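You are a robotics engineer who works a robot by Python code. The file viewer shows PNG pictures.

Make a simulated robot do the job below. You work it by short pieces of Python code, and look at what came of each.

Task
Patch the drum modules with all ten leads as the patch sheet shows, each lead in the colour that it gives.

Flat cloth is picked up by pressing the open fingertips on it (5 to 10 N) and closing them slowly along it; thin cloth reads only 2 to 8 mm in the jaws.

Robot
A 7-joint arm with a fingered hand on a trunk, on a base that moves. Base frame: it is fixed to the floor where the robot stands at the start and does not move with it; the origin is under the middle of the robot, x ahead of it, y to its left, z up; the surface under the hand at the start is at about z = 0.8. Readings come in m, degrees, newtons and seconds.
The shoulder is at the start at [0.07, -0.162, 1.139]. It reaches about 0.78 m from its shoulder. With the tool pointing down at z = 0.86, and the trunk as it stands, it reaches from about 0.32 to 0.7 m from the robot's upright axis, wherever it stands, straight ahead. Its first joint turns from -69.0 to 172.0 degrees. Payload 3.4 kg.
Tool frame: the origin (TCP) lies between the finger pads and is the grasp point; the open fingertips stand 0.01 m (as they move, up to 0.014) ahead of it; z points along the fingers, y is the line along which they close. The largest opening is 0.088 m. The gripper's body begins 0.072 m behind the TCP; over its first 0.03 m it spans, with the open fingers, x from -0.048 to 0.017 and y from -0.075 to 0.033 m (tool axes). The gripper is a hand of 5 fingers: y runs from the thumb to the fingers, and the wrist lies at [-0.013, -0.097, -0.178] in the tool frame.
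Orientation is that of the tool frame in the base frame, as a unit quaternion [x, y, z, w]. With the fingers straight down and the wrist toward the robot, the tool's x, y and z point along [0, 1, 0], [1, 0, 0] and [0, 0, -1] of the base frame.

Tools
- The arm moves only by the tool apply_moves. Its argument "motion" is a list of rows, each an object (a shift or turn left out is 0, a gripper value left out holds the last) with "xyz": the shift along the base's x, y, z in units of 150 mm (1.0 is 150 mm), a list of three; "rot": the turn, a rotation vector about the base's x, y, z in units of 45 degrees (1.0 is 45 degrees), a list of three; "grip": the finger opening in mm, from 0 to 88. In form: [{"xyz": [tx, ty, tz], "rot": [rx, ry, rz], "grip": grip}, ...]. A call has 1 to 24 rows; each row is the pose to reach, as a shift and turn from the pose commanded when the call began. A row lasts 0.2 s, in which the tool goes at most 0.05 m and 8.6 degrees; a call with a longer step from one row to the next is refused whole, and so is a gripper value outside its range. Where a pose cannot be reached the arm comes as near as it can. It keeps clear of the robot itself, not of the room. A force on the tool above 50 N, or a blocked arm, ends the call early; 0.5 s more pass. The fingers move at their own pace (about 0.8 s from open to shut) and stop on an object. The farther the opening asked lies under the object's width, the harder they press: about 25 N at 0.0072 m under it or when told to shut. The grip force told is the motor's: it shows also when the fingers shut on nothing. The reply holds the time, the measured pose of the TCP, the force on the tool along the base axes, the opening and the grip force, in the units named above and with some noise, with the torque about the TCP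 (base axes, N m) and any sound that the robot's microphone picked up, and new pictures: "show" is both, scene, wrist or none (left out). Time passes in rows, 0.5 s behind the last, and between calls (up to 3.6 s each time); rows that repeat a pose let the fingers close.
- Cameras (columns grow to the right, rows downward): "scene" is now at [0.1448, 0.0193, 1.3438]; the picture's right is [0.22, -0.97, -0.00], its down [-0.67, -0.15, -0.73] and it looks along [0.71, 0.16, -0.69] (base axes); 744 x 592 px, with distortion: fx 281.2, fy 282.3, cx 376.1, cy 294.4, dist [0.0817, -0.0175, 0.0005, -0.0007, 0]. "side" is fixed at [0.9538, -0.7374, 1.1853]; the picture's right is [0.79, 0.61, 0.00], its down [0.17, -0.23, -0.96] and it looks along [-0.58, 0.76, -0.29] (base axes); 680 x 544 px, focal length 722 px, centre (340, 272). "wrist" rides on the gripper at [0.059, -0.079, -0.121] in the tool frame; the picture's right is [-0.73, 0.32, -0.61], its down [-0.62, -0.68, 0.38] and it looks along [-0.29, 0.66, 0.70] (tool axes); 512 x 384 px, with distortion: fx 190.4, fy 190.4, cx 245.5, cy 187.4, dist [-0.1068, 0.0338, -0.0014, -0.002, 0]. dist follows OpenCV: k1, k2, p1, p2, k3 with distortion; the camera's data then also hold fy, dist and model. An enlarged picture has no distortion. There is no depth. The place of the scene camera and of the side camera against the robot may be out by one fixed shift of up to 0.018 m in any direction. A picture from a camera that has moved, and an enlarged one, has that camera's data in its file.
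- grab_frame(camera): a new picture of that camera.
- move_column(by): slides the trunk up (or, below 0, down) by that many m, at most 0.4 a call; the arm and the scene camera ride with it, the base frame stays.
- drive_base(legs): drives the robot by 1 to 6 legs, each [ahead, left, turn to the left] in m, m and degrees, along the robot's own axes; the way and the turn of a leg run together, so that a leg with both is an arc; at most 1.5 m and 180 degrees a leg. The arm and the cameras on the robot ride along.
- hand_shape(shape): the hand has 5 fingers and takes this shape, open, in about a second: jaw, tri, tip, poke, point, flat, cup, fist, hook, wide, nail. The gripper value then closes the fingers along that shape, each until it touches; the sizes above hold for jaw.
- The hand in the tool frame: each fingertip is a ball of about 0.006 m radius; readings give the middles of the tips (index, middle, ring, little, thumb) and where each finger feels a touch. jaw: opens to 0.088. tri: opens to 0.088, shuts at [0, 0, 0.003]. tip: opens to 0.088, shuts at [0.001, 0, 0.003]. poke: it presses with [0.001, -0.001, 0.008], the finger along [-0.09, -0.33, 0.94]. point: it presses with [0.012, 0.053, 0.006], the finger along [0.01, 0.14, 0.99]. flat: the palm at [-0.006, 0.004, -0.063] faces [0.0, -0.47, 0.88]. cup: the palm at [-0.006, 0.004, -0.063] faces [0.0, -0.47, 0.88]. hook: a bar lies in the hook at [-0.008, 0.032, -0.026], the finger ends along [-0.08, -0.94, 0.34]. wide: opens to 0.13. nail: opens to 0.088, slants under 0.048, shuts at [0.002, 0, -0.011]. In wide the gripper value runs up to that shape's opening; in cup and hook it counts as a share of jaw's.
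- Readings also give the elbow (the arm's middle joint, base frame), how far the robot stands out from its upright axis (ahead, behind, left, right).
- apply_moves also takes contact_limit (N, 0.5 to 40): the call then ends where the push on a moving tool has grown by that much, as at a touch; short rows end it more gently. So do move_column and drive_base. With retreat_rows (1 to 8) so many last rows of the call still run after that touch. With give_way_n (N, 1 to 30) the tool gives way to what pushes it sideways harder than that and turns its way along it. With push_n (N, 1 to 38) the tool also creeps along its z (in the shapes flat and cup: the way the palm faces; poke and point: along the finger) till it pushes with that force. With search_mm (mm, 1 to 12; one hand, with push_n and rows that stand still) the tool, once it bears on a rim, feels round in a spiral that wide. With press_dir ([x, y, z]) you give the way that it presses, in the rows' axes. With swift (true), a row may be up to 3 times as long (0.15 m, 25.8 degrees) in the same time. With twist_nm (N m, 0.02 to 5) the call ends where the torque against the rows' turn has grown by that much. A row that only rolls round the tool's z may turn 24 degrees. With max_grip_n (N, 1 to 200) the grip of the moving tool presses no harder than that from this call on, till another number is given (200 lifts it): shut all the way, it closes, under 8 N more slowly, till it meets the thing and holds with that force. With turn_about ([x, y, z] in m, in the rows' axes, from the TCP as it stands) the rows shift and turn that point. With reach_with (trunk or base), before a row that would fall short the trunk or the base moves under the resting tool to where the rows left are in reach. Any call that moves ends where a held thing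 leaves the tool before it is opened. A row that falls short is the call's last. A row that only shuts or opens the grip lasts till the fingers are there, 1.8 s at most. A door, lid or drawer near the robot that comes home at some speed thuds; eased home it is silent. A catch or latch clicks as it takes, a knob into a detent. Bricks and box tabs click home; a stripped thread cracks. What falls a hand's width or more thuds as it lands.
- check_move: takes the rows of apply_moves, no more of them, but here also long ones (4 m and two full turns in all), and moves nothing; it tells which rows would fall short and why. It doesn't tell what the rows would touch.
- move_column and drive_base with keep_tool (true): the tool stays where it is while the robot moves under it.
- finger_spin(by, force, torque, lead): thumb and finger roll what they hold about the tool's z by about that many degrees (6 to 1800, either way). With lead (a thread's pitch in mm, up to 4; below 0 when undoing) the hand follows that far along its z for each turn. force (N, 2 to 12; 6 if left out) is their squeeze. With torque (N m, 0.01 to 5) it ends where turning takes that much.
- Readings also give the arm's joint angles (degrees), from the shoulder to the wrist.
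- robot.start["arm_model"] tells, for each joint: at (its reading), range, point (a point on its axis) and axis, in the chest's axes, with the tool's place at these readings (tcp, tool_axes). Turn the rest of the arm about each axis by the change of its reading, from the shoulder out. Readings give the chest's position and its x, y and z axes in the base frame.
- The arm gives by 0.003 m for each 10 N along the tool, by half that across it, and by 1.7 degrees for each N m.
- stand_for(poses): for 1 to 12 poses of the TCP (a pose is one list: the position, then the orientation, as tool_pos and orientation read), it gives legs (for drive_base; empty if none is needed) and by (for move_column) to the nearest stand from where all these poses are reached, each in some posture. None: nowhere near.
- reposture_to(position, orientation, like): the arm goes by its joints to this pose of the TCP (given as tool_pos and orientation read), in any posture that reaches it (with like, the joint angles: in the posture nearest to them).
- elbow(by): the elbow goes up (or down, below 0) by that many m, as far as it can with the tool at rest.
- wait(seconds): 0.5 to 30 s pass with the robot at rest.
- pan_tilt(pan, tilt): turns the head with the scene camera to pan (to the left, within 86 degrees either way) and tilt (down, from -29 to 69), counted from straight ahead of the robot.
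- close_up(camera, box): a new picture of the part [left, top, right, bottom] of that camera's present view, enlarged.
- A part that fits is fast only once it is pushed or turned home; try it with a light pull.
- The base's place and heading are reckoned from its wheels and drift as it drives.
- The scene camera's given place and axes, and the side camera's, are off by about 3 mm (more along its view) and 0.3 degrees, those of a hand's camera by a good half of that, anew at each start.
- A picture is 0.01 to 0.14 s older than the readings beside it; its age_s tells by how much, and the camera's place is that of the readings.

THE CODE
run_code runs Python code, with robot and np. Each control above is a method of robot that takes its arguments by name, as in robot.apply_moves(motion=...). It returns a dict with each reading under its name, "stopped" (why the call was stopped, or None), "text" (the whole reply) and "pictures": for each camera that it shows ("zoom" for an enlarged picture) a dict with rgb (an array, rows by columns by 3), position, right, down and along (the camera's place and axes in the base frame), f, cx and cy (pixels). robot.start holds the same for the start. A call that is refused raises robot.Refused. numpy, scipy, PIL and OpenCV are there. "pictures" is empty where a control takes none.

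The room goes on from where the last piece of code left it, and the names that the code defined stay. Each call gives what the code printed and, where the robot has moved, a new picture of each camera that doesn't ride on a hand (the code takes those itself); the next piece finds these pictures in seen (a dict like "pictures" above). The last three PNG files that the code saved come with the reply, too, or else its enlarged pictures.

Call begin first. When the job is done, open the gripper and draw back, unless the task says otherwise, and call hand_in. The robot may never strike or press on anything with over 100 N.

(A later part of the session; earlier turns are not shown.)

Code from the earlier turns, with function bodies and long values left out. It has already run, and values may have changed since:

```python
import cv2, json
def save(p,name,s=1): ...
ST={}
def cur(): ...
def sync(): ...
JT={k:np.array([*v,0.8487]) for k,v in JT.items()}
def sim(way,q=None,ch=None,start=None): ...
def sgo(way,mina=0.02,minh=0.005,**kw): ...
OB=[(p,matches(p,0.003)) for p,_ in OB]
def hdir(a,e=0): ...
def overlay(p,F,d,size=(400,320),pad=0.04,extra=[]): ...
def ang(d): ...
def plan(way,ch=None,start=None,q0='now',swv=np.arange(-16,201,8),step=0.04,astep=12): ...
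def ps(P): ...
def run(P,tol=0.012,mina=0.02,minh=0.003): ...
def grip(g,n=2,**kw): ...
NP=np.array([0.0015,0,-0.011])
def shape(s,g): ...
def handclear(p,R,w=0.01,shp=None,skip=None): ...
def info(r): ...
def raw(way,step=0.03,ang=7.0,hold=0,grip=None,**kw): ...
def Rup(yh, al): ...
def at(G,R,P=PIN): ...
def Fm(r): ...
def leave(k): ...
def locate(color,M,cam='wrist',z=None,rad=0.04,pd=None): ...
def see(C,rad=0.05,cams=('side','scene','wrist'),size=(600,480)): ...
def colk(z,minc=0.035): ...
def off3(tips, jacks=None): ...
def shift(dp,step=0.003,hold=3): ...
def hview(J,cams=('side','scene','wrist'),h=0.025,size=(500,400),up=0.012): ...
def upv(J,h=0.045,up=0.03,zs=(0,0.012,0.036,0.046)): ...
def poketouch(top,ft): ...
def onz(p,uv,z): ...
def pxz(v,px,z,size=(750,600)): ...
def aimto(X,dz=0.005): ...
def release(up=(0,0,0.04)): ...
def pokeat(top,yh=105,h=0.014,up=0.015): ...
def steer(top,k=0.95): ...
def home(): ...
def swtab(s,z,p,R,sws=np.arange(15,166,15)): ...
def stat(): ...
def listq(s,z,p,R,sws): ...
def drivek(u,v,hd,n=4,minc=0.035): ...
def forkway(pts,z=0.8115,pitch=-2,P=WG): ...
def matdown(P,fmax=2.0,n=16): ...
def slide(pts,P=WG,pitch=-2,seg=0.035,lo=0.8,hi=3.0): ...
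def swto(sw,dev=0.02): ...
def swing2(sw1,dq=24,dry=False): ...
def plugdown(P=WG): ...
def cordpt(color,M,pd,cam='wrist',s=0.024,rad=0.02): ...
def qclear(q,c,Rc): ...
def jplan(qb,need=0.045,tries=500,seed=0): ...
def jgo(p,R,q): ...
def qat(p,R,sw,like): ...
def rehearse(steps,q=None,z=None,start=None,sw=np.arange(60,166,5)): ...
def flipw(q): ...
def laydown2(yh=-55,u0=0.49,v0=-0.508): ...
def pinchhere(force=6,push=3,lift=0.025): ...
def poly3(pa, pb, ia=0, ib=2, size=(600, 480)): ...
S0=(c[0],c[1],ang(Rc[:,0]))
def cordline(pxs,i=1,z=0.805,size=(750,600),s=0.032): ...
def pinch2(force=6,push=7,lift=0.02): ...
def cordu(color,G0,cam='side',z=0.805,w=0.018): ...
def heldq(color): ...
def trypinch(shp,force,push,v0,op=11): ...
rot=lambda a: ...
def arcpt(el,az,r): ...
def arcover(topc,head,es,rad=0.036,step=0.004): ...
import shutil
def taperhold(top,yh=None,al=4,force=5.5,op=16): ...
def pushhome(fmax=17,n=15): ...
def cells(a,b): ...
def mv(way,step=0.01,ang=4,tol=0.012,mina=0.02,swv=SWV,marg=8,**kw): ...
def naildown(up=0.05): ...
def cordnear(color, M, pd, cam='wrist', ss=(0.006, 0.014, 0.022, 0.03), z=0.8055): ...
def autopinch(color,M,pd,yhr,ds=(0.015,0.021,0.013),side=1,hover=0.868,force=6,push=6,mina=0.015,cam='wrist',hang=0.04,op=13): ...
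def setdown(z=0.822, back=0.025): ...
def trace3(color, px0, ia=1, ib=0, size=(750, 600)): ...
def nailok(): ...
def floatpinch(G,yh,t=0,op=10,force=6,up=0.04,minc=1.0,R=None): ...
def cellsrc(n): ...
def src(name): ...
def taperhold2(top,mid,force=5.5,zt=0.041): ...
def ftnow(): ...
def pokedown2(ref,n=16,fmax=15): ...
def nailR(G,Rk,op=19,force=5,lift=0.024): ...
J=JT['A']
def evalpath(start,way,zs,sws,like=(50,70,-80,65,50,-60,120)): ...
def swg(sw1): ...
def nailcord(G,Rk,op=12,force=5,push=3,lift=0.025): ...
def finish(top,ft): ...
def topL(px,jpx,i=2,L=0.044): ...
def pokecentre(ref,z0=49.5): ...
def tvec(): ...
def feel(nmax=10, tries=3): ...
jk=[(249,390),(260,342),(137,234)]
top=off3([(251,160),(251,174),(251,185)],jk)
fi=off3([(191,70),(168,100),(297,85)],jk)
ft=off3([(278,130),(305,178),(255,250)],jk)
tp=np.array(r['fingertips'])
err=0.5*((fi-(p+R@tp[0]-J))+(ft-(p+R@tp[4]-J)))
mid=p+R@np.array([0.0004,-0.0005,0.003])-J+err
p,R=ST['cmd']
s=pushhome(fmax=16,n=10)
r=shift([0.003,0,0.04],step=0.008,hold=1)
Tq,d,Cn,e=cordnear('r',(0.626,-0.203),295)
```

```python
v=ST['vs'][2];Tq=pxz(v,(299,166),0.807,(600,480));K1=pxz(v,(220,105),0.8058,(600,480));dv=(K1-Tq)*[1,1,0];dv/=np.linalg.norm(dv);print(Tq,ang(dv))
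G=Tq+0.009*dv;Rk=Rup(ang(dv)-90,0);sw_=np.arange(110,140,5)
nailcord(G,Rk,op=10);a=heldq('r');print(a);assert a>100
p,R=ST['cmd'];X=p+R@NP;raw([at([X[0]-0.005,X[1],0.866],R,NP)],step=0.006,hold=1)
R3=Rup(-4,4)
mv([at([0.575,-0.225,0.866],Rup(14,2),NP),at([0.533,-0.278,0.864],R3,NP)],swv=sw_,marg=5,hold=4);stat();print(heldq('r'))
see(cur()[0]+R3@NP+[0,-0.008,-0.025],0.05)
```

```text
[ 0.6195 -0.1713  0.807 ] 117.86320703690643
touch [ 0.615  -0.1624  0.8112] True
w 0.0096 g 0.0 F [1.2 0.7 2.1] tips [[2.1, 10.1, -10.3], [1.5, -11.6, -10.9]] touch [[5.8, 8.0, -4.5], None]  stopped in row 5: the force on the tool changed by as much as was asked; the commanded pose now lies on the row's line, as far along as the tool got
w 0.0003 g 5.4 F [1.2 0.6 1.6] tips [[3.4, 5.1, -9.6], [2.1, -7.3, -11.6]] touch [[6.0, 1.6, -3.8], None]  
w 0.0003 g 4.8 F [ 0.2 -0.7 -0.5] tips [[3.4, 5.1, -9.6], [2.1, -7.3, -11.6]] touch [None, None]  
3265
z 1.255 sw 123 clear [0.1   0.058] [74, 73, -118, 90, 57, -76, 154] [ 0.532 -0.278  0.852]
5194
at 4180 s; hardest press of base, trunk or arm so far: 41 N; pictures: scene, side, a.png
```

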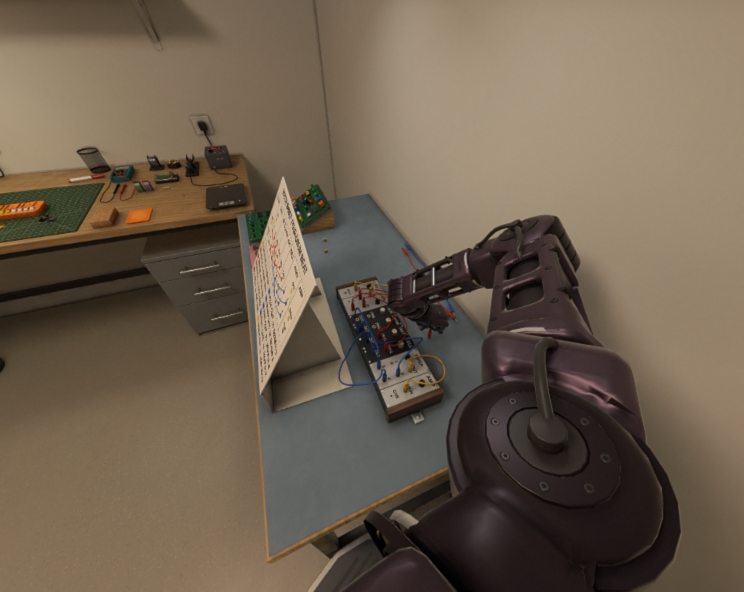

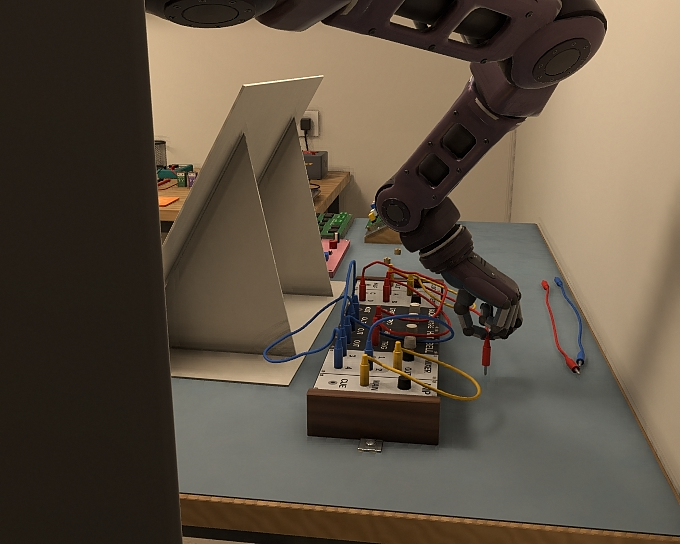

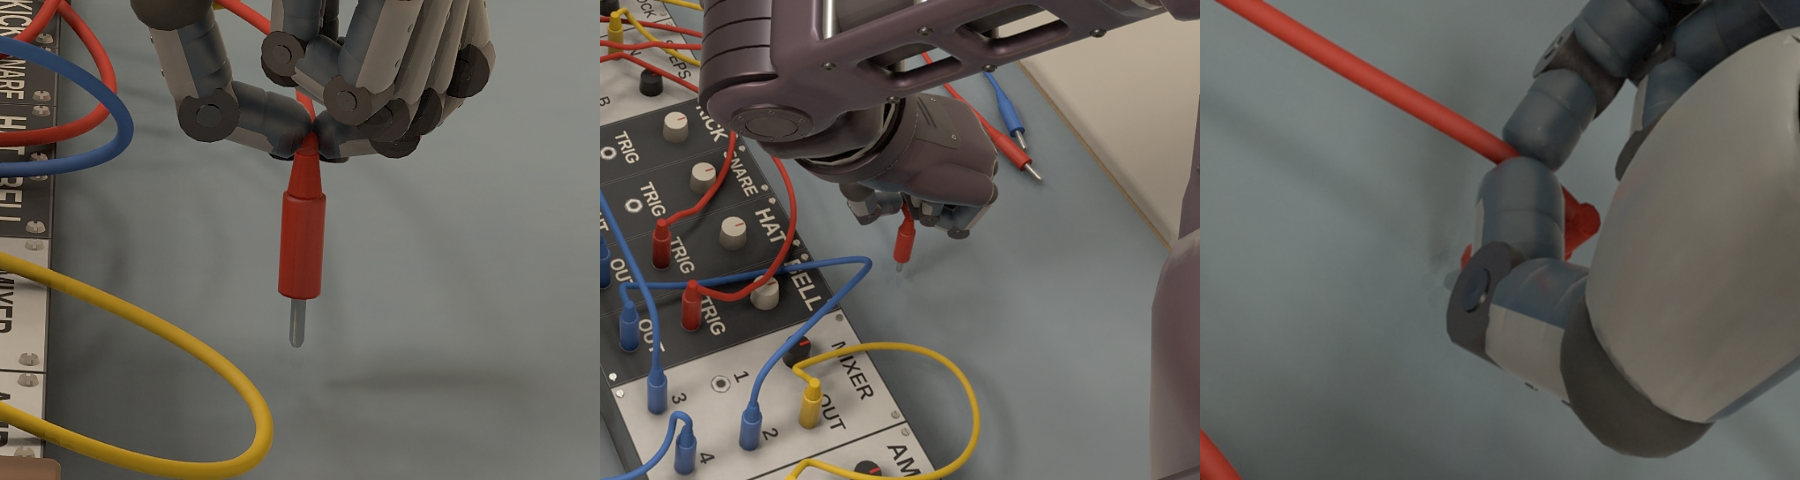

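```python
def layhang(P0,hd,R,L=0.048,zend=0.8125,n=5):
    # pinch starts over P0 with the plug hanging; the pin stays on the mat and the pinch swings down along heading hd
    way=[at([P0[0],P0[1],0.853],R,NP)]
    for a in np.linspace(12,83,n): way.append(at([*(np.array(P0[:2])+L*np.sin(np.radians(a))*hdir(hd)[:2]),max(zend,0.8045+L*np.cos(np.radians(a)))],R,NP))
    print(sim(way));r=raw(way,step=0.006,hold=2,contact_limit=4);info(r)
    for w in (3.5,8,14): grip(w,1)
    p,R=ST['cmd'];raw([(p+[0,0,0.05],R)],step=0.008,hold=1,contact_limit=3)
layhang([0.531,-0.293],80,R3);stat()
see([0.54,-0.25,0.81],0.055)
W=[at([0.545,-0.25,0.90],Rup(30,0),NP),at([0.545,-0.25,0.90],Rup(90,0),NP),at([0.54,-0.25,0.885],Rup(148,0),NP),at([0.538,-0.247,0.86],Rup(150,0),NP)]
rehearse([W,1.235,[at([0.538,-0.247,0.805],Rup(150,0),NP)]],sw=np.arange(80,140,5))
```

```text
{'q': array([  66.,   63., -119.,   70.,   62.,  -65.,  149.]), 'arm': 0.077, 'hand': 0.019, 'marg': 6, 'err': 0.0, 'jump': 5, 'sw': 131}
w 0.0003 g 5.1 F [ 0.9 -0.1  0.2] tips [[3.4, 5.1, -9.6], [2.1, -7.3, -11.6]] touch [None, None]  
z 1.253 sw 124 clear [0.115 0.06 ] [74, 70, -118, 80, 61, -73, 148] [ 0.539 -0.247  0.85 ]
  sim {'q': array([  44.,   78.,  -90.,   52.,  164.,  -48., -104.]), 'arm': 0.022, 'hand': 0.056, 'marg': 0, 'err': 0.0, 'jump': 40, 'sw': 130} 
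  plan {'ok': True, 'cost': 18.2, 'arm': 0.037, 'hand': 0.022, 'self': 0.17, 'marg': 5, 'jump': 27, 'q0': array([ 59.,  75., -96.,  86.,  50., -76., 137.]), 'q1': array([  1.,  63.,  -3.,  52., 108., -64., -84.])}
trunk 1.235 [ -2.  65.   1.  56. 107. -65. -81.] sw 80
  sim {'q': array([  9.,  57.,  -5.,  41., 104., -66., -92.]), 'arm': 0.023, 'hand': 0.027, 'marg': 15, 'err': 0.0, 'jump': 9, 'sw': 73} 
  plan {'ok': True, 'cost': 1.9, 'arm': 0.04, 'hand': 0.023, 'self': 0.176, 'marg': 17, 'jump': 9, 'q0': array([  3.,  62.,  -5.,  49., 108., -64., -86.]), 'q1': array([ 10.,  59., -12.,  40., 110., -63., -92.])}
at 4190 s; hardest press of base, trunk or arm so far: 41 N; pictures: scene, side, a.png
```

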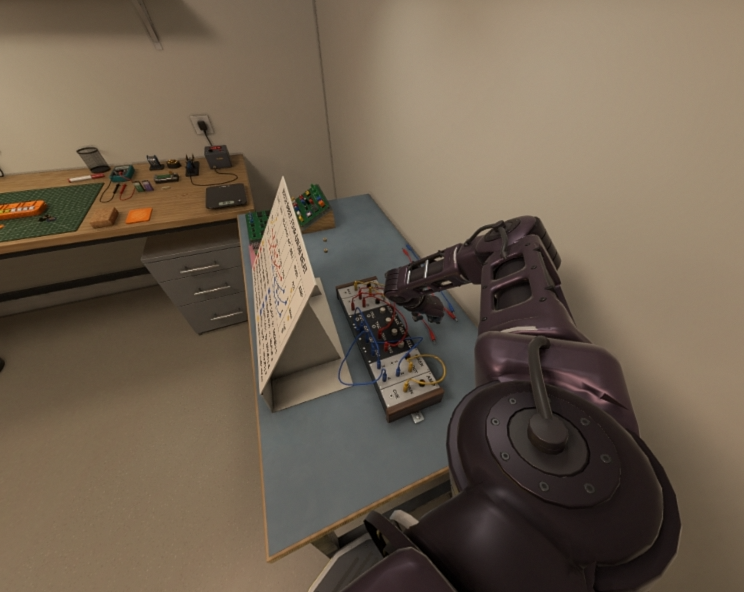

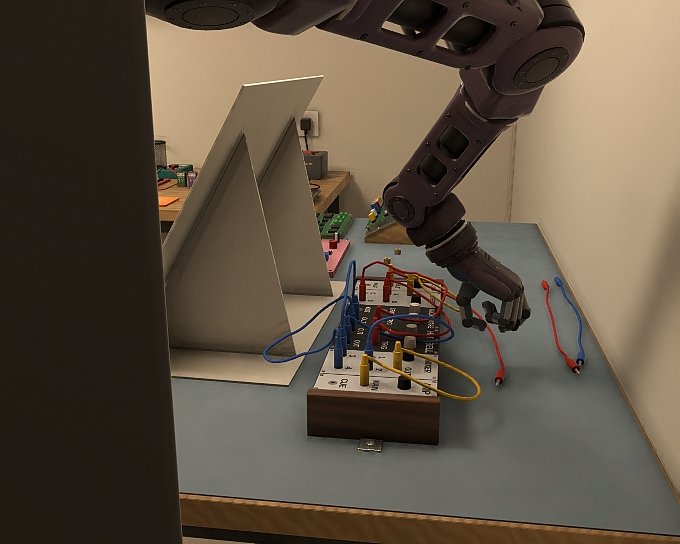

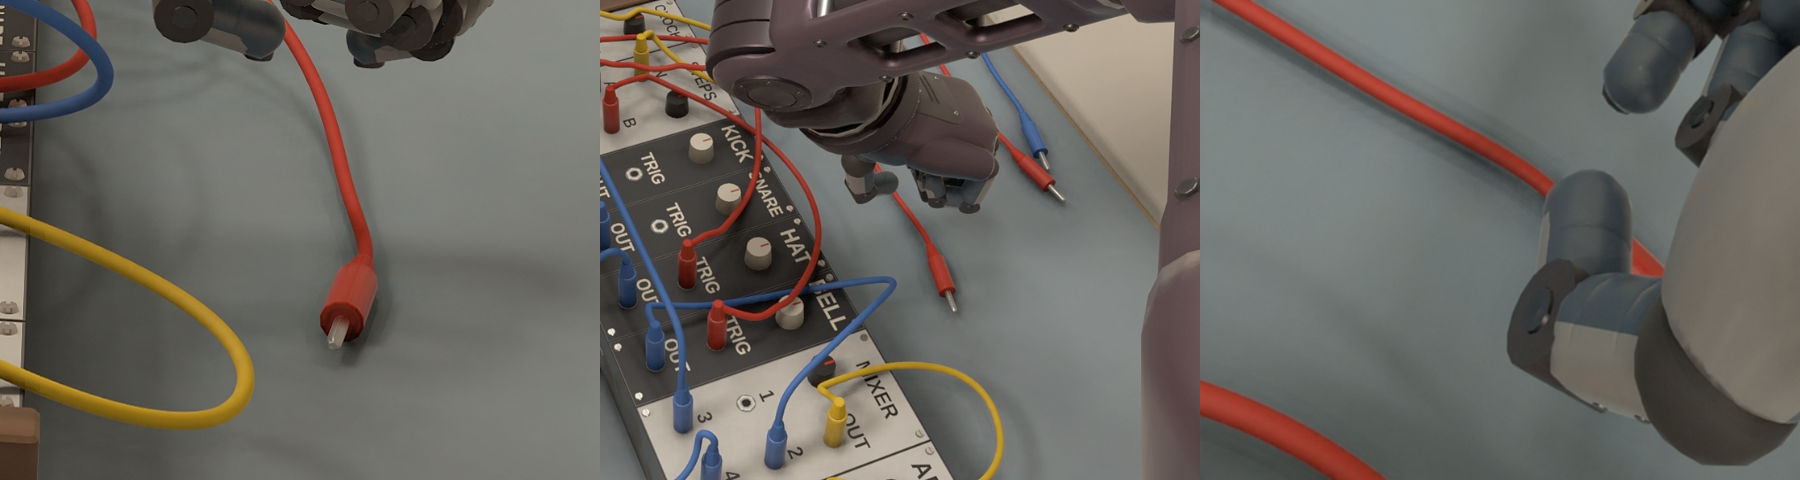

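```python
J=JT['S_T'];G=np.array([0.551,-0.242,0.807]);Rk=Rup(150,-14)
W=[at([0.545,-0.25,0.90],Rup(30,0),NP),at([0.54,-0.24,0.91],Rup(90,-6),NP),at([0.545,-0.245,0.89],Rup(146,-14),NP),at([G[0],G[1],0.86],Rk,NP)]
R2=Rup(112,-12)
CA=[at([G[0],G[1],0.875],Rk,NP),at([0.545,-0.235,0.93],Rup(142,-14),NP),at([0.50,-0.222,0.955],Rup(128,-13),NP),at([0.43,-0.212,0.95],R2,NP),at([0.408,-0.212,0.93],R2,NP),at([0.408,-0.212,0.888],R2,NP)]
rehearse([1.27,W,[at([G[0],G[1],0.805],Rk,NP)],CA],sw=np.arange(75,140,5))
for z in (1.25,1.28): print(z,swtab(S0,z,*at(G,Rk,NP),[60,75,90,105,120,135]))
for yh in (90,112,130,145): print(yh,handclear(*at(J+[0,0,0.038]-0.009*hdir(yh+90),Rup(yh,-12),NP),0.0,'nail'))
print(handclear(*at(G,Rk,NP),0.012,'nail'))
```

```text
trunk 1.27 [  68.   68. -113.   77.   60.  -72.  147.] sw 124
  sim {'q': array([  10.,   79.,  -52.,   61.,  159.,  -32., -113.]), 'arm': 0.03, 'hand': 0.059, 'marg': 0, 'err': 0.0, 'jump': 61, 'sw': 124} 
  plan {'ok': True, 'cost': 12.6, 'arm': 0.045, 'hand': 0.03, 'self': 0.167, 'marg': 6, 'jump': 27, 'q0': array([ 54.,  73., -92.,  83.,  49., -75., 137.]), 'q1': array([-11.,  58.,  11.,  61.,  99., -53., -89.])}
  sim {'q': array([   1.,   51.,    6.,   45.,   99.,  -53., -102.]), 'arm': 0.03, 'hand': 0.032, 'marg': 28, 'err': 0.0, 'jump': 9, 'sw': 68} 
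  plan {'ok': True, 'cost': 1.2, 'arm': 0.047, 'hand': 0.03, 'self': 0.168, 'marg': 30, 'jump': 9, 'q0': array([ -5.,  56.,   6.,  54., 102., -51., -95.]), 'q1': array([   1.,   54.,   -0.,   45.,  105.,  -51., -103.])}
  sim {'q': array([ -1.,  58., -10.,  95.,  34., -50.,  18.]), 'arm': 0.03, 'hand': 0.041, 'marg': 26, 'err': 0.0, 'jump': 18, 'sw': 74} 
  plan {'ok': True, 'cost': 5.4, 'arm': 0.045, 'hand': 0.03, 'self': 0.174, 'marg': 25, 'jump': 22, 'q0': array([ -7.,  56.,   7.,  56., 101., -52., -93.]), 'q1': array([ -1.,  58., -11.,  95.,  34., -50.,  19.])}
1.25  49/22  47/29  45/36  44/28  44/39  45/39
1.28  50/24  49/29  48/29  47/29  47/29  48/29
90 [(5.8, 'H_T', [2, -27, -13]), (32.0, 'knob', [1, -9, -11]), (32.3, 'case', [2, 7, -10])]
112 [(15.0, 'H_T', [2, -28, -17]), (29.4, 'knob', [1, -12, -11]), (29.9, 'S_O', [3, 20, -11])]
130 [(23.5, 'H_T', [2, -28, -17]), (23.5, 'S_O', [3, 25, -15]), (25.1, 'knob', [2, -27, -13])]
145 [(17.2, 'S_O', [3, 27, -17]), (21.9, 'knob', [2, -27, -13]), (30.5, 'H_T', [2, -28, -17])]
[(-2.4, 'mat', [2, 10, -10]), (28.7, 'case', [4, 39, -25]), (38.2, 'wall', [-13, -97, -178])]
at 4190 s; hardest press of base, trunk or arm so far: 41 N; pictures: none, as the robot has not moved
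```

```python
colk(1.27);P=plan(W,swv=np.arange(75,140,5));print(ps(P));assert P['ok'] and P['arm']>0.035
run(P,tol=0.02);stat();swg(92);grip(12,2);stat()
print(sim([at(G-[0,0,0.002],Rk,NP)]+CA))
see([0.551,-0.25,0.807],0.035)
```

```text
{'ok': True, 'cost': 13.5, 'arm': 0.045, 'hand': 0.03, 'self': 0.167, 'marg': 9, 'jump': 32, 'q0': array([  65.,   73., -107.,   84.,   52.,  -72.,  139.]), 'q1': array([-11.,  58.,  12.,  61.,  99., -53., -88.])}
t=4206 tcp [ 0.5525 -0.2395  0.8491] F [ 0.1 -0.2  0.6] w 0.0131 g 0.1 elb [ 0.564 -0.562  1.103] q [-11, 57, 14, 62, 97, -54, -88] 
z 1.269 sw 73 clear [0.031 0.06 ] [-11, 57, 14, 62, 97, -54, -88] [ 0.552 -0.24   0.849]
z 1.271 sw 88 clear [0.031 0.06 ] [-13, 64, 2, 61, 111, -46, -91] [ 0.553 -0.239  0.849]
{'q': array([-66., 130.,  -0.,  96., -15., -28., 142.]), 'arm': 0.03, 'hand': 0.032, 'marg': 0, 'err': 0.0633, 'jump': 49, 'sw': 160}
at 4207 s; hardest press of base, trunk or arm so far: 41 N; pictures: scene, side, a.png
```

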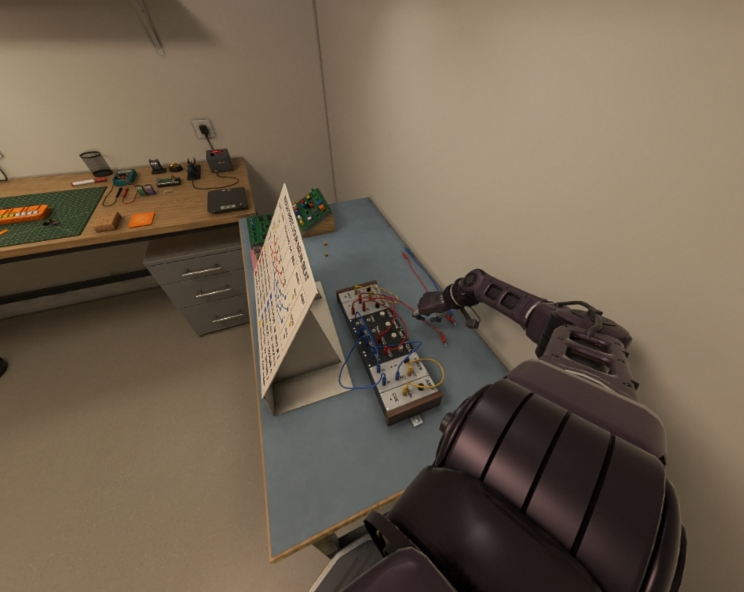

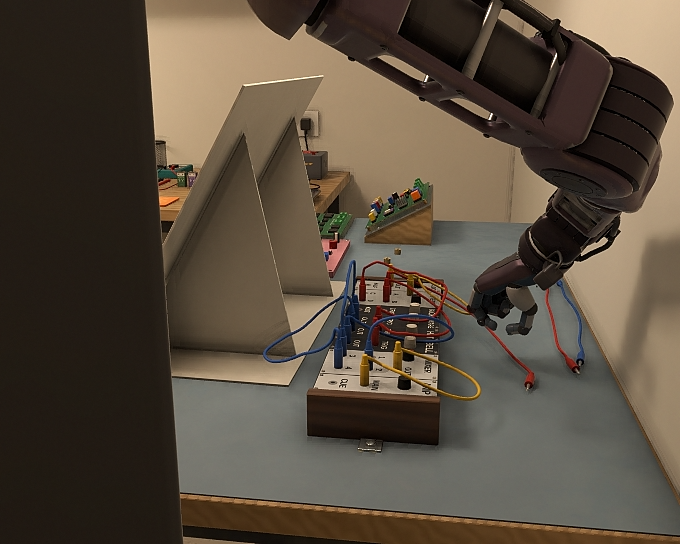

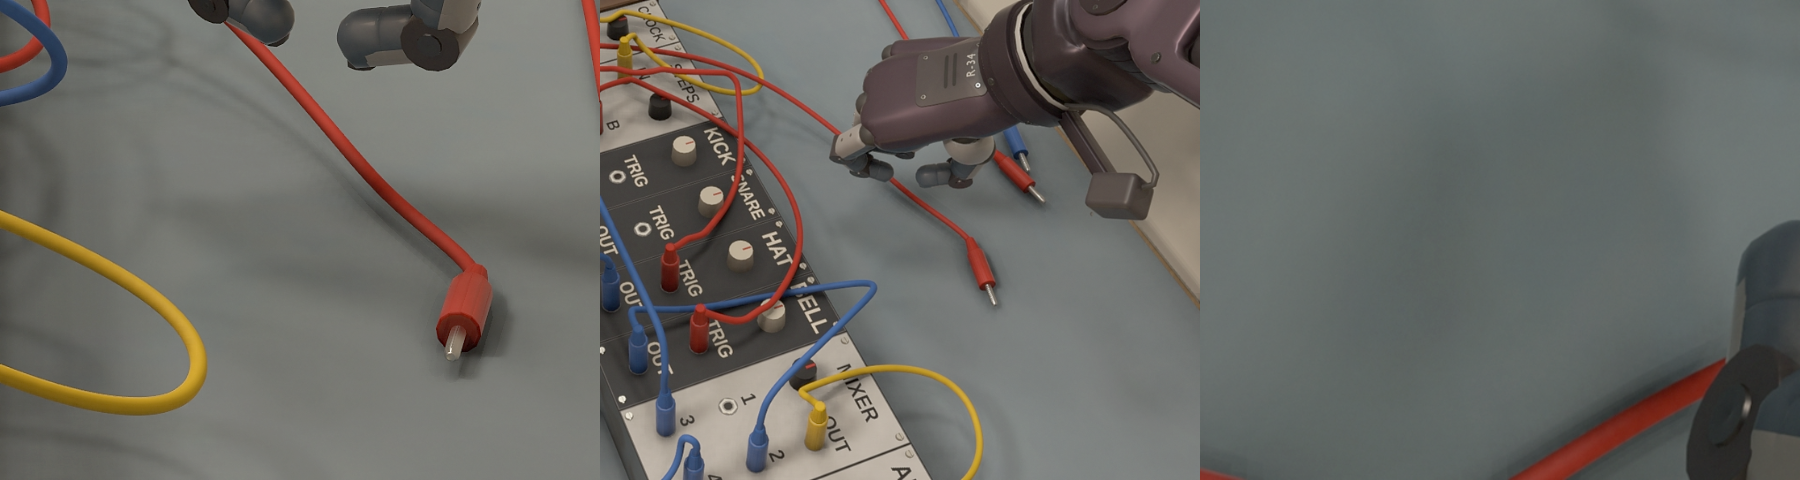

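```python
F,d,e,v=locate('r',np.array([0.578,-0.282,0.807]),'scene',pd=260,rad=0.03);G=F-0.012*d
Rk=Rup(138,-16);way=[at([G[0],G[1],0.86],Rk,NP)]
print(sim(way+[at([G[0],G[1],0.805],Rk,NP)]),handclear(*at(G,Rk,NP),0.022,'nail'))
sgo(way,step=0.008,ang=3,hold=2,quiet=True,mina=0.018,grip=22);stat()
F,d,e,v=locate('r',G,'wrist',pd=260,rad=0.03);save(overlay(v,F,d),'b.png');G=F-0.012*d
R2=Rup(112,-8)
OB=[at([0.56,-0.265,0.86],Rup(130,-14),NP),at([0.52,-0.24,0.92],Rup(118,-10),NP),at([0.44,-0.215,0.935],Rup(105,-8),NP)]
OC=[at([0.50,-0.215,0.92],R2,NP),at([0.535,-0.215,0.87],R2,NP),at([0.535,-0.215,0.825],R2,NP)]
rehearse([[at([G[0],G[1],0.805],Rk,NP)],[at([G[0],G[1],0.83],Rk,NP)],OB,OC],sw=np.arange(60,125,5))
```

```text
plug mid [ 0.5857 -0.2844  0.807 ] ang -102.8 err 0.29
{'q': array([-22.,  57.,   6.,  60., 113., -34., -92.]), 'arm': 0.016, 'hand': 0.036, 'marg': 28, 'err': 0.0, 'jump': 14, 'sw': 92} [(-2.4, 'mat', [2, 15, -10]), (23.7, 'wall', [-13, -97, -178]), (64.6, 'case', [4, 42, -25])]
Traceback (most recent call last):
  File "code735", line 4, in <module>
    sgo(way,step=0.008,ang=3,hold=2,quiet=True,mina=0.018,grip=22);stat()
    ~~~^^^^^^^^^^^^^^^^^^^^^^^^^^^^^^^^^^^^^^^^^^^^^^^^^^^^^^^^^^^
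  File "code24", line 5, in sgo
    raise RuntimeError('unsafe path %s'%s)
RuntimeError: unsafe path {'q': array([-38.,  64.,  16.,  73., 113., -30., -81.]), 'arm': 0.016, 'hand': 0.038, 'marg': 28, 'err': 0.0, 'jump': 14, 'sw': 100}
at 4207 s; hardest press of base, trunk or arm so far: 41 N; pictures: 5870_zoom.png
```

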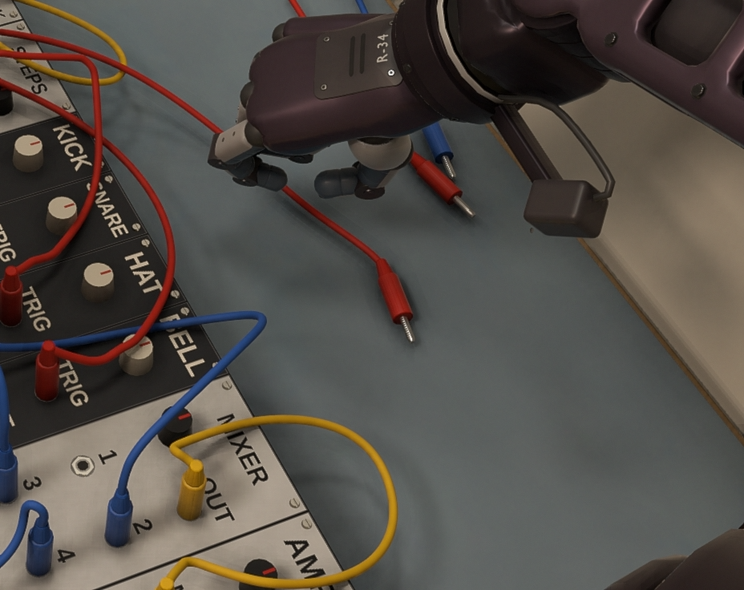

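```python
Rk=Rup(136,-23);way=[at([0.565,-0.262,0.862],Rup(142,-20),NP),at([G[0],G[1],0.86],Rk,NP)]
print(sim(way+[at([G[0],G[1],0.805],Rk,NP)]),handclear(*at(G,Rk,NP),0.022,'nail'))
sgo(way,step=0.008,ang=3,hold=2,quiet=True,mina=0.02,grip=22);stat()
F,d,e,v=locate('r',G,'scene',pd=260,rad=0.03);G=F-0.012*d;see(G,0.035)
R2=Rup(112,-18)
OB=[at([0.56,-0.265,0.86],Rup(130,-21),NP),at([0.52,-0.24,0.92],Rup(120,-18),NP),at([0.45,-0.215,0.94],Rup(112,-14),NP)]
OC=[at([0.50,-0.215,0.92],R2,NP),at([0.535,-0.215,0.87],R2,NP),at([0.535,-0.215,0.825],R2,NP)]
rehearse([[at([G[0],G[1],0.805],Rk,NP)],[at([G[0],G[1],0.83],Rk,NP)],OB,OC],sw=np.arange(60,125,5))
```

```text
{'q': array([-28.,  56.,   7.,  67., 107., -22., -88.]), 'arm': 0.033, 'hand': 0.035, 'marg': 21, 'err': 0.0, 'jump': 10, 'sw': 94} [(-2.4, 'mat', [2, 15, -10]), (40.6, 'wall', [-13, -97, -178]), (62.3, 'case', [7, 28, -63])]
z 1.271 sw 106 clear [0.031 0.051] [-46, 66, 17, 80, 107, -17, -74] [ 0.59  -0.28   0.851]
plug mid [ 0.5861 -0.2845  0.807 ] ang -102.8 err 0.30
  sim {'q': array([-28.,  57.,   7.,  67., 108., -22., -88.]), 'arm': 0.032, 'hand': 0.035, 'marg': 30, 'err': 0.0, 'jump': 11, 'sw': 95} 
  plan {'ok': True, 'cost': 1.5, 'arm': 0.043, 'hand': 0.032, 'self': 0.163, 'marg': 31, 'jump': 11, 'q0': array([-35.,  61.,  11.,  74., 106., -20., -80.]), 'q1': array([-28.,  57.,   7.,  67., 108., -22., -88.])}
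  sim {'q': array([-35.,  61.,   9.,  73., 108., -19., -82.]), 'arm': 0.032, 'hand': 0.05, 'marg': 31, 'err': 0.0, 'jump': 7, 'sw': 101} 
  plan {'ok': True, 'cost': 0.7, 'arm': 0.043, 'hand': 0.032, 'self': 0.168, 'marg': 31, 'jump': 7, 'q0': array([-35.,  61.,  10.,  73., 107., -20., -81.]), 'q1': array([-35.,  61.,  10.,  73., 107., -20., -81.])}
  sim {'q': array([-56., 126., -11., 100., 164.,  23., -43.]), 'arm': 0.037, 'hand': 0.063, 'marg': 0, 'err': 0.0, 'jump': 45, 'sw': 162} 
  plan {'ok': True, 'cost': 3.1, 'arm': 0.057, 'hand': 0.049, 'self': 0.152, 'marg': 19, 'jump': 26, 'q0': array([-32.,  54.,  19.,  78.,  82., -29., -62.]), 'q1': array([ -8.,  52.,  13., 100.,  38., -62.,   1.])}
  sim {'q': array([ -8.,  48.,   9.,  72.,  44., -37., -19.]), 'arm': 0.084, 'hand': 0.024, 'marg': 23, 'err': 0.0, 'jump': 5, 'sw': 66} 
  plan {'ok': True, 'cost': 0.4, 'arm': 0.082, 'hand': 0.024, 'self': 0.156, 'marg': 24, 'jump': 7, 'q0': array([-12.,  54.,  13.,  97.,  39., -57.,  -0.]), 'q1': array([ -8.,  47.,   9.,  72.,  44., -37., -20.])}
at 4210 s; hardest press of base, trunk or arm so far: 41 N; pictures: scene, side, a.png
```

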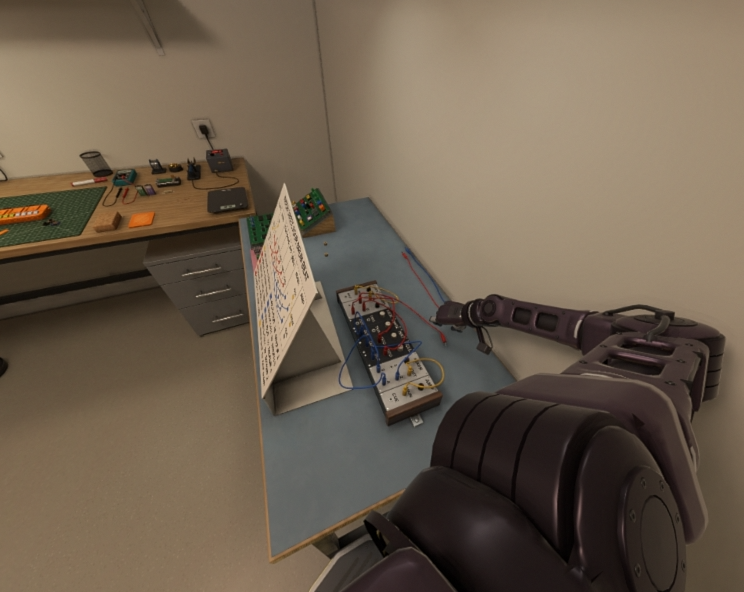

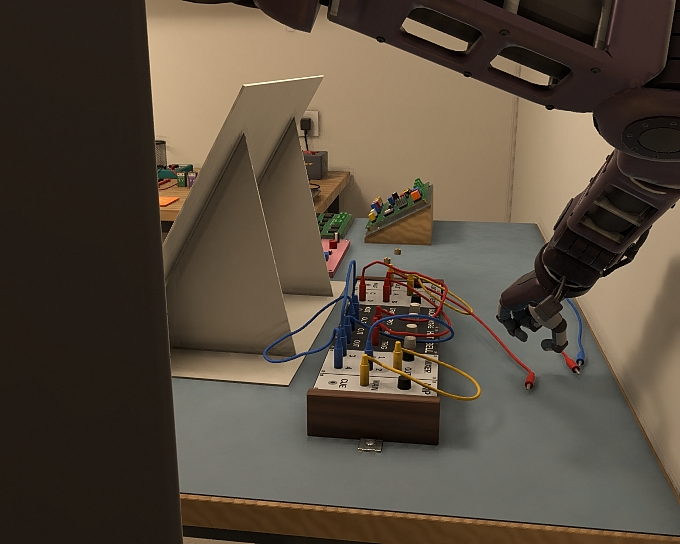

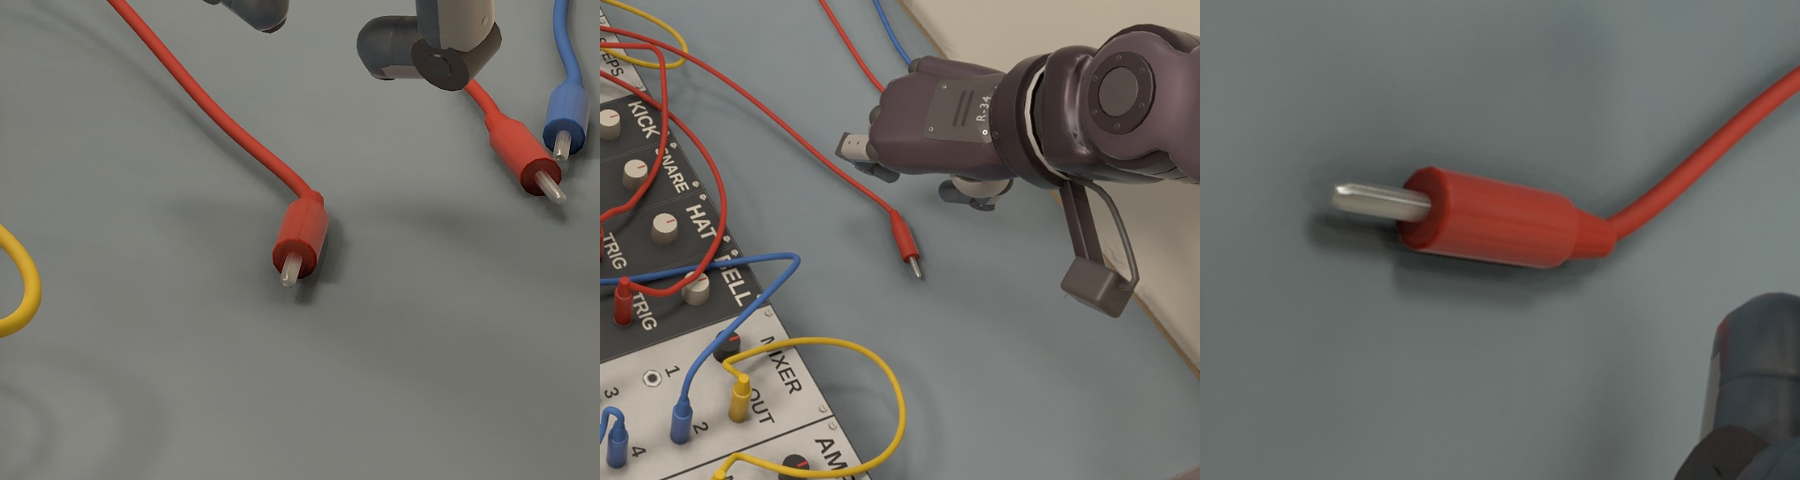

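```python
F,d,e,v=locate('r',G,'wrist',pd=258,rad=0.03);assert e<0.8;G=F-0.011*d
nailR(G,Rk,op=22);sw_=np.arange(60,105,5)
OB=[at([0.56,-0.265,0.86],Rup(130,-21),NP),at([0.52,-0.24,0.92],Rup(120,-18),NP),at([0.45,-0.21,0.935],Rup(112,-14),NP),at([0.415,-0.205,0.925],Rup(108,-14),NP)]
P=plan(OB,swv=sw_);print(ps(P));assert P['ok'] and P['arm']>0.035;run(P,tol=0.02);nailok();stat()
see([0.48,-0.17,0.88],0.11);shutil.copy('a.png','b.png')
R2=Rup(135,-20)
OC=[at([0.48,-0.215,0.925],Rup(120,-16),NP),at([0.522,-0.235,0.88],Rup(130,-20),NP),at([0.524,-0.238,0.825],R2,NP)]
mv(OC,swv=sw_,hold=2);nailok();stat()
see([0.54,-0.19,0.83],0.09)
```

```text
plug mid [ 0.5841 -0.2864  0.807 ] ang -102.8 err 0.21
touch [ 0.5843 -0.2884  0.8106] True
w 0.0050 g 3.1 F [0.5 0.1 0.6] tips [[2.7, 7.2, -8.5], [2.3, -11.4, -11.8]] touch [[2.2, 2.7, -8.5], [3.0, -8.0, -10.5]]  
w 0.0050 {'ok': True, 'cost': 3.5, 'arm': 0.055, 'hand': 0.05, 'self': 0.152, 'marg': 18, 'jump': 26, 'q0': array([-32.,  54.,  20.,  79.,  81., -29., -60.]), 'q1': array([ -1.,  51.,   2.,  99.,  30., -63.,  12.])}
t=4221 tcp [ 0.4196 -0.2038  0.9135] F [ 0.1 -0.1 -0.6] w 0.0043 g 3.1 elb [ 0.536 -0.541  1.082] q [-1, 51, 2, 100, 30, -64, 13] 
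w 0.0043 z 1.271 sw 60 clear [0.11  0.104] [-1, 51, 2, 100, 30, -64, 13] [ 0.42  -0.204  0.913]
w 0.0045 z 1.271 sw 87 clear [0.074 0.015] [-16, 58, 0, 73, 81, -26, -56] [ 0.527 -0.235  0.815]
at 4226 s; hardest press of base, trunk or arm so far: 41 N; pictures: scene, side, b.png, a.png
```

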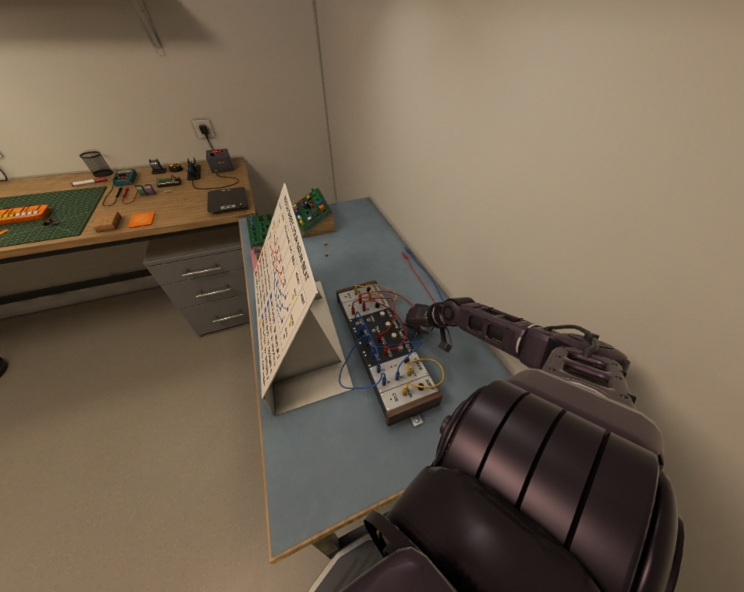

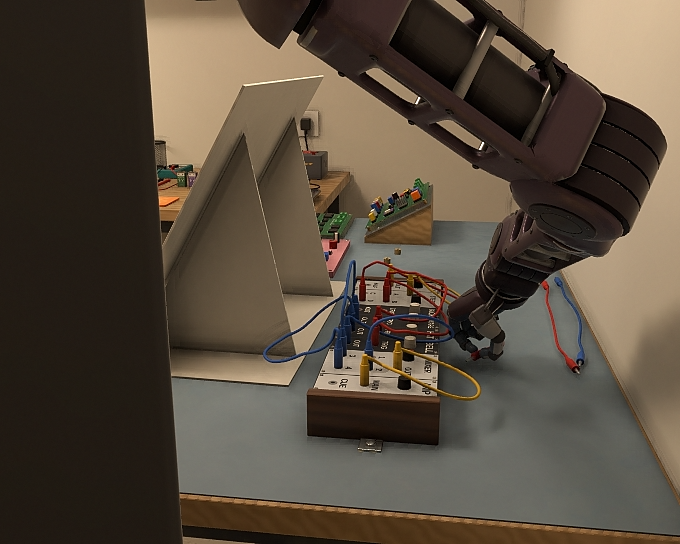

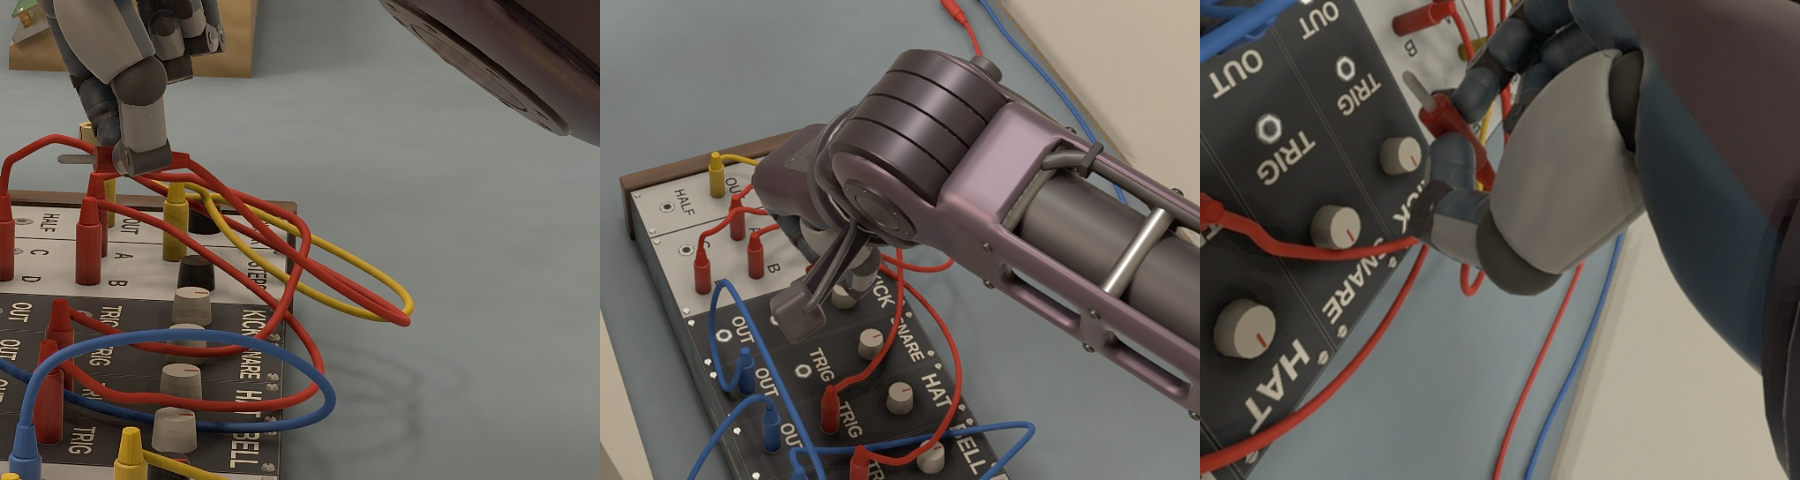

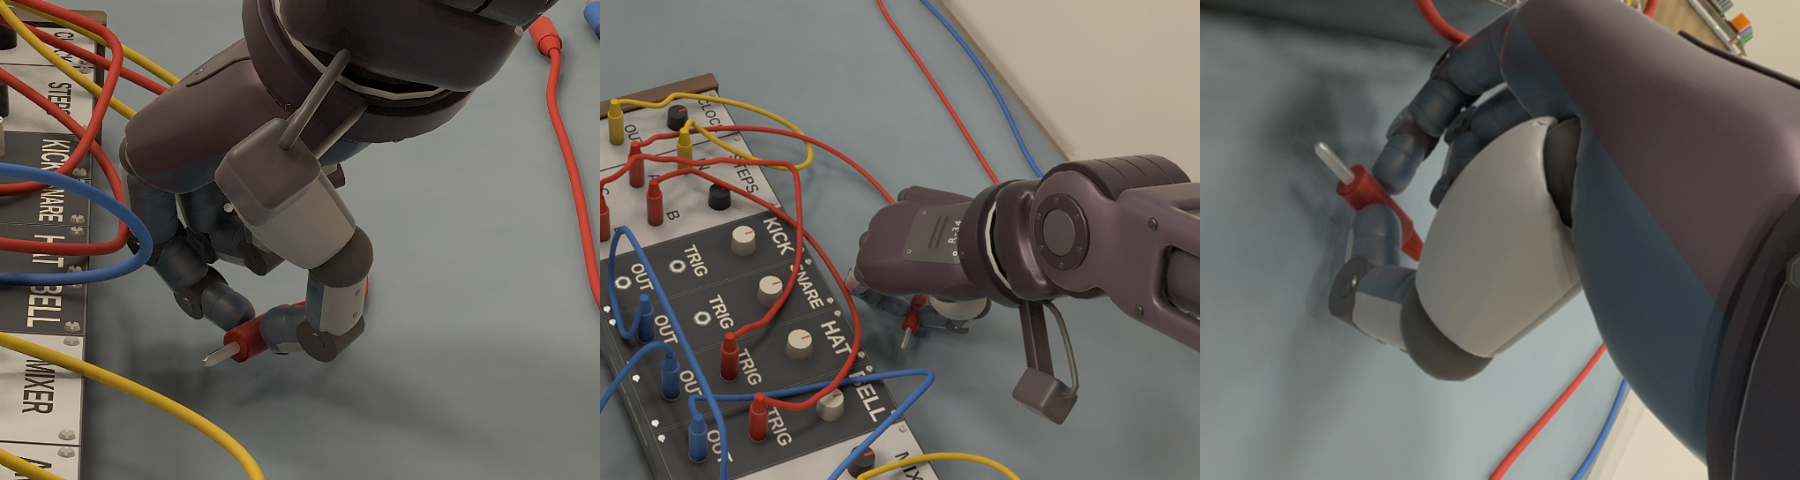

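```python
p,R=ST['cmd'];X=p+R@NP;r=raw([at([X[0]+0.004,X[1],0.80],R,NP)],step=0.0015,contact_limit=1.5);print('down',(cur()[0]+R@NP).round(4))
p,R=ST['cmd'];r=raw([(p+[0,0,0.0007],R)],grip=17,hold=3)
p,R=ST['cmd'];r=raw([(p+[0.012,0.006,0.05],R)],step=0.01,hold=6,grip=13,contact_limit=3);info(r);stat()
see([0.545,-0.22,0.807],0.045)
```

```text
down [ 0.5247 -0.2378  0.814 ]
w 0.0131 g 0.1 F [-1.3 -0.4 -0.2] tips [[1.4, 12.7, -11.3], [2.5, -13.9, -11.9]] touch [None, None]  
z 1.271 sw 90 clear [0.057 0.056] [-22, 63, 6, 77, 84, -28, -53] [ 0.543 -0.229  0.853]
at 4233 s; hardest press of base, trunk or arm so far: 41 N; pictures: scene, side, a.png
```

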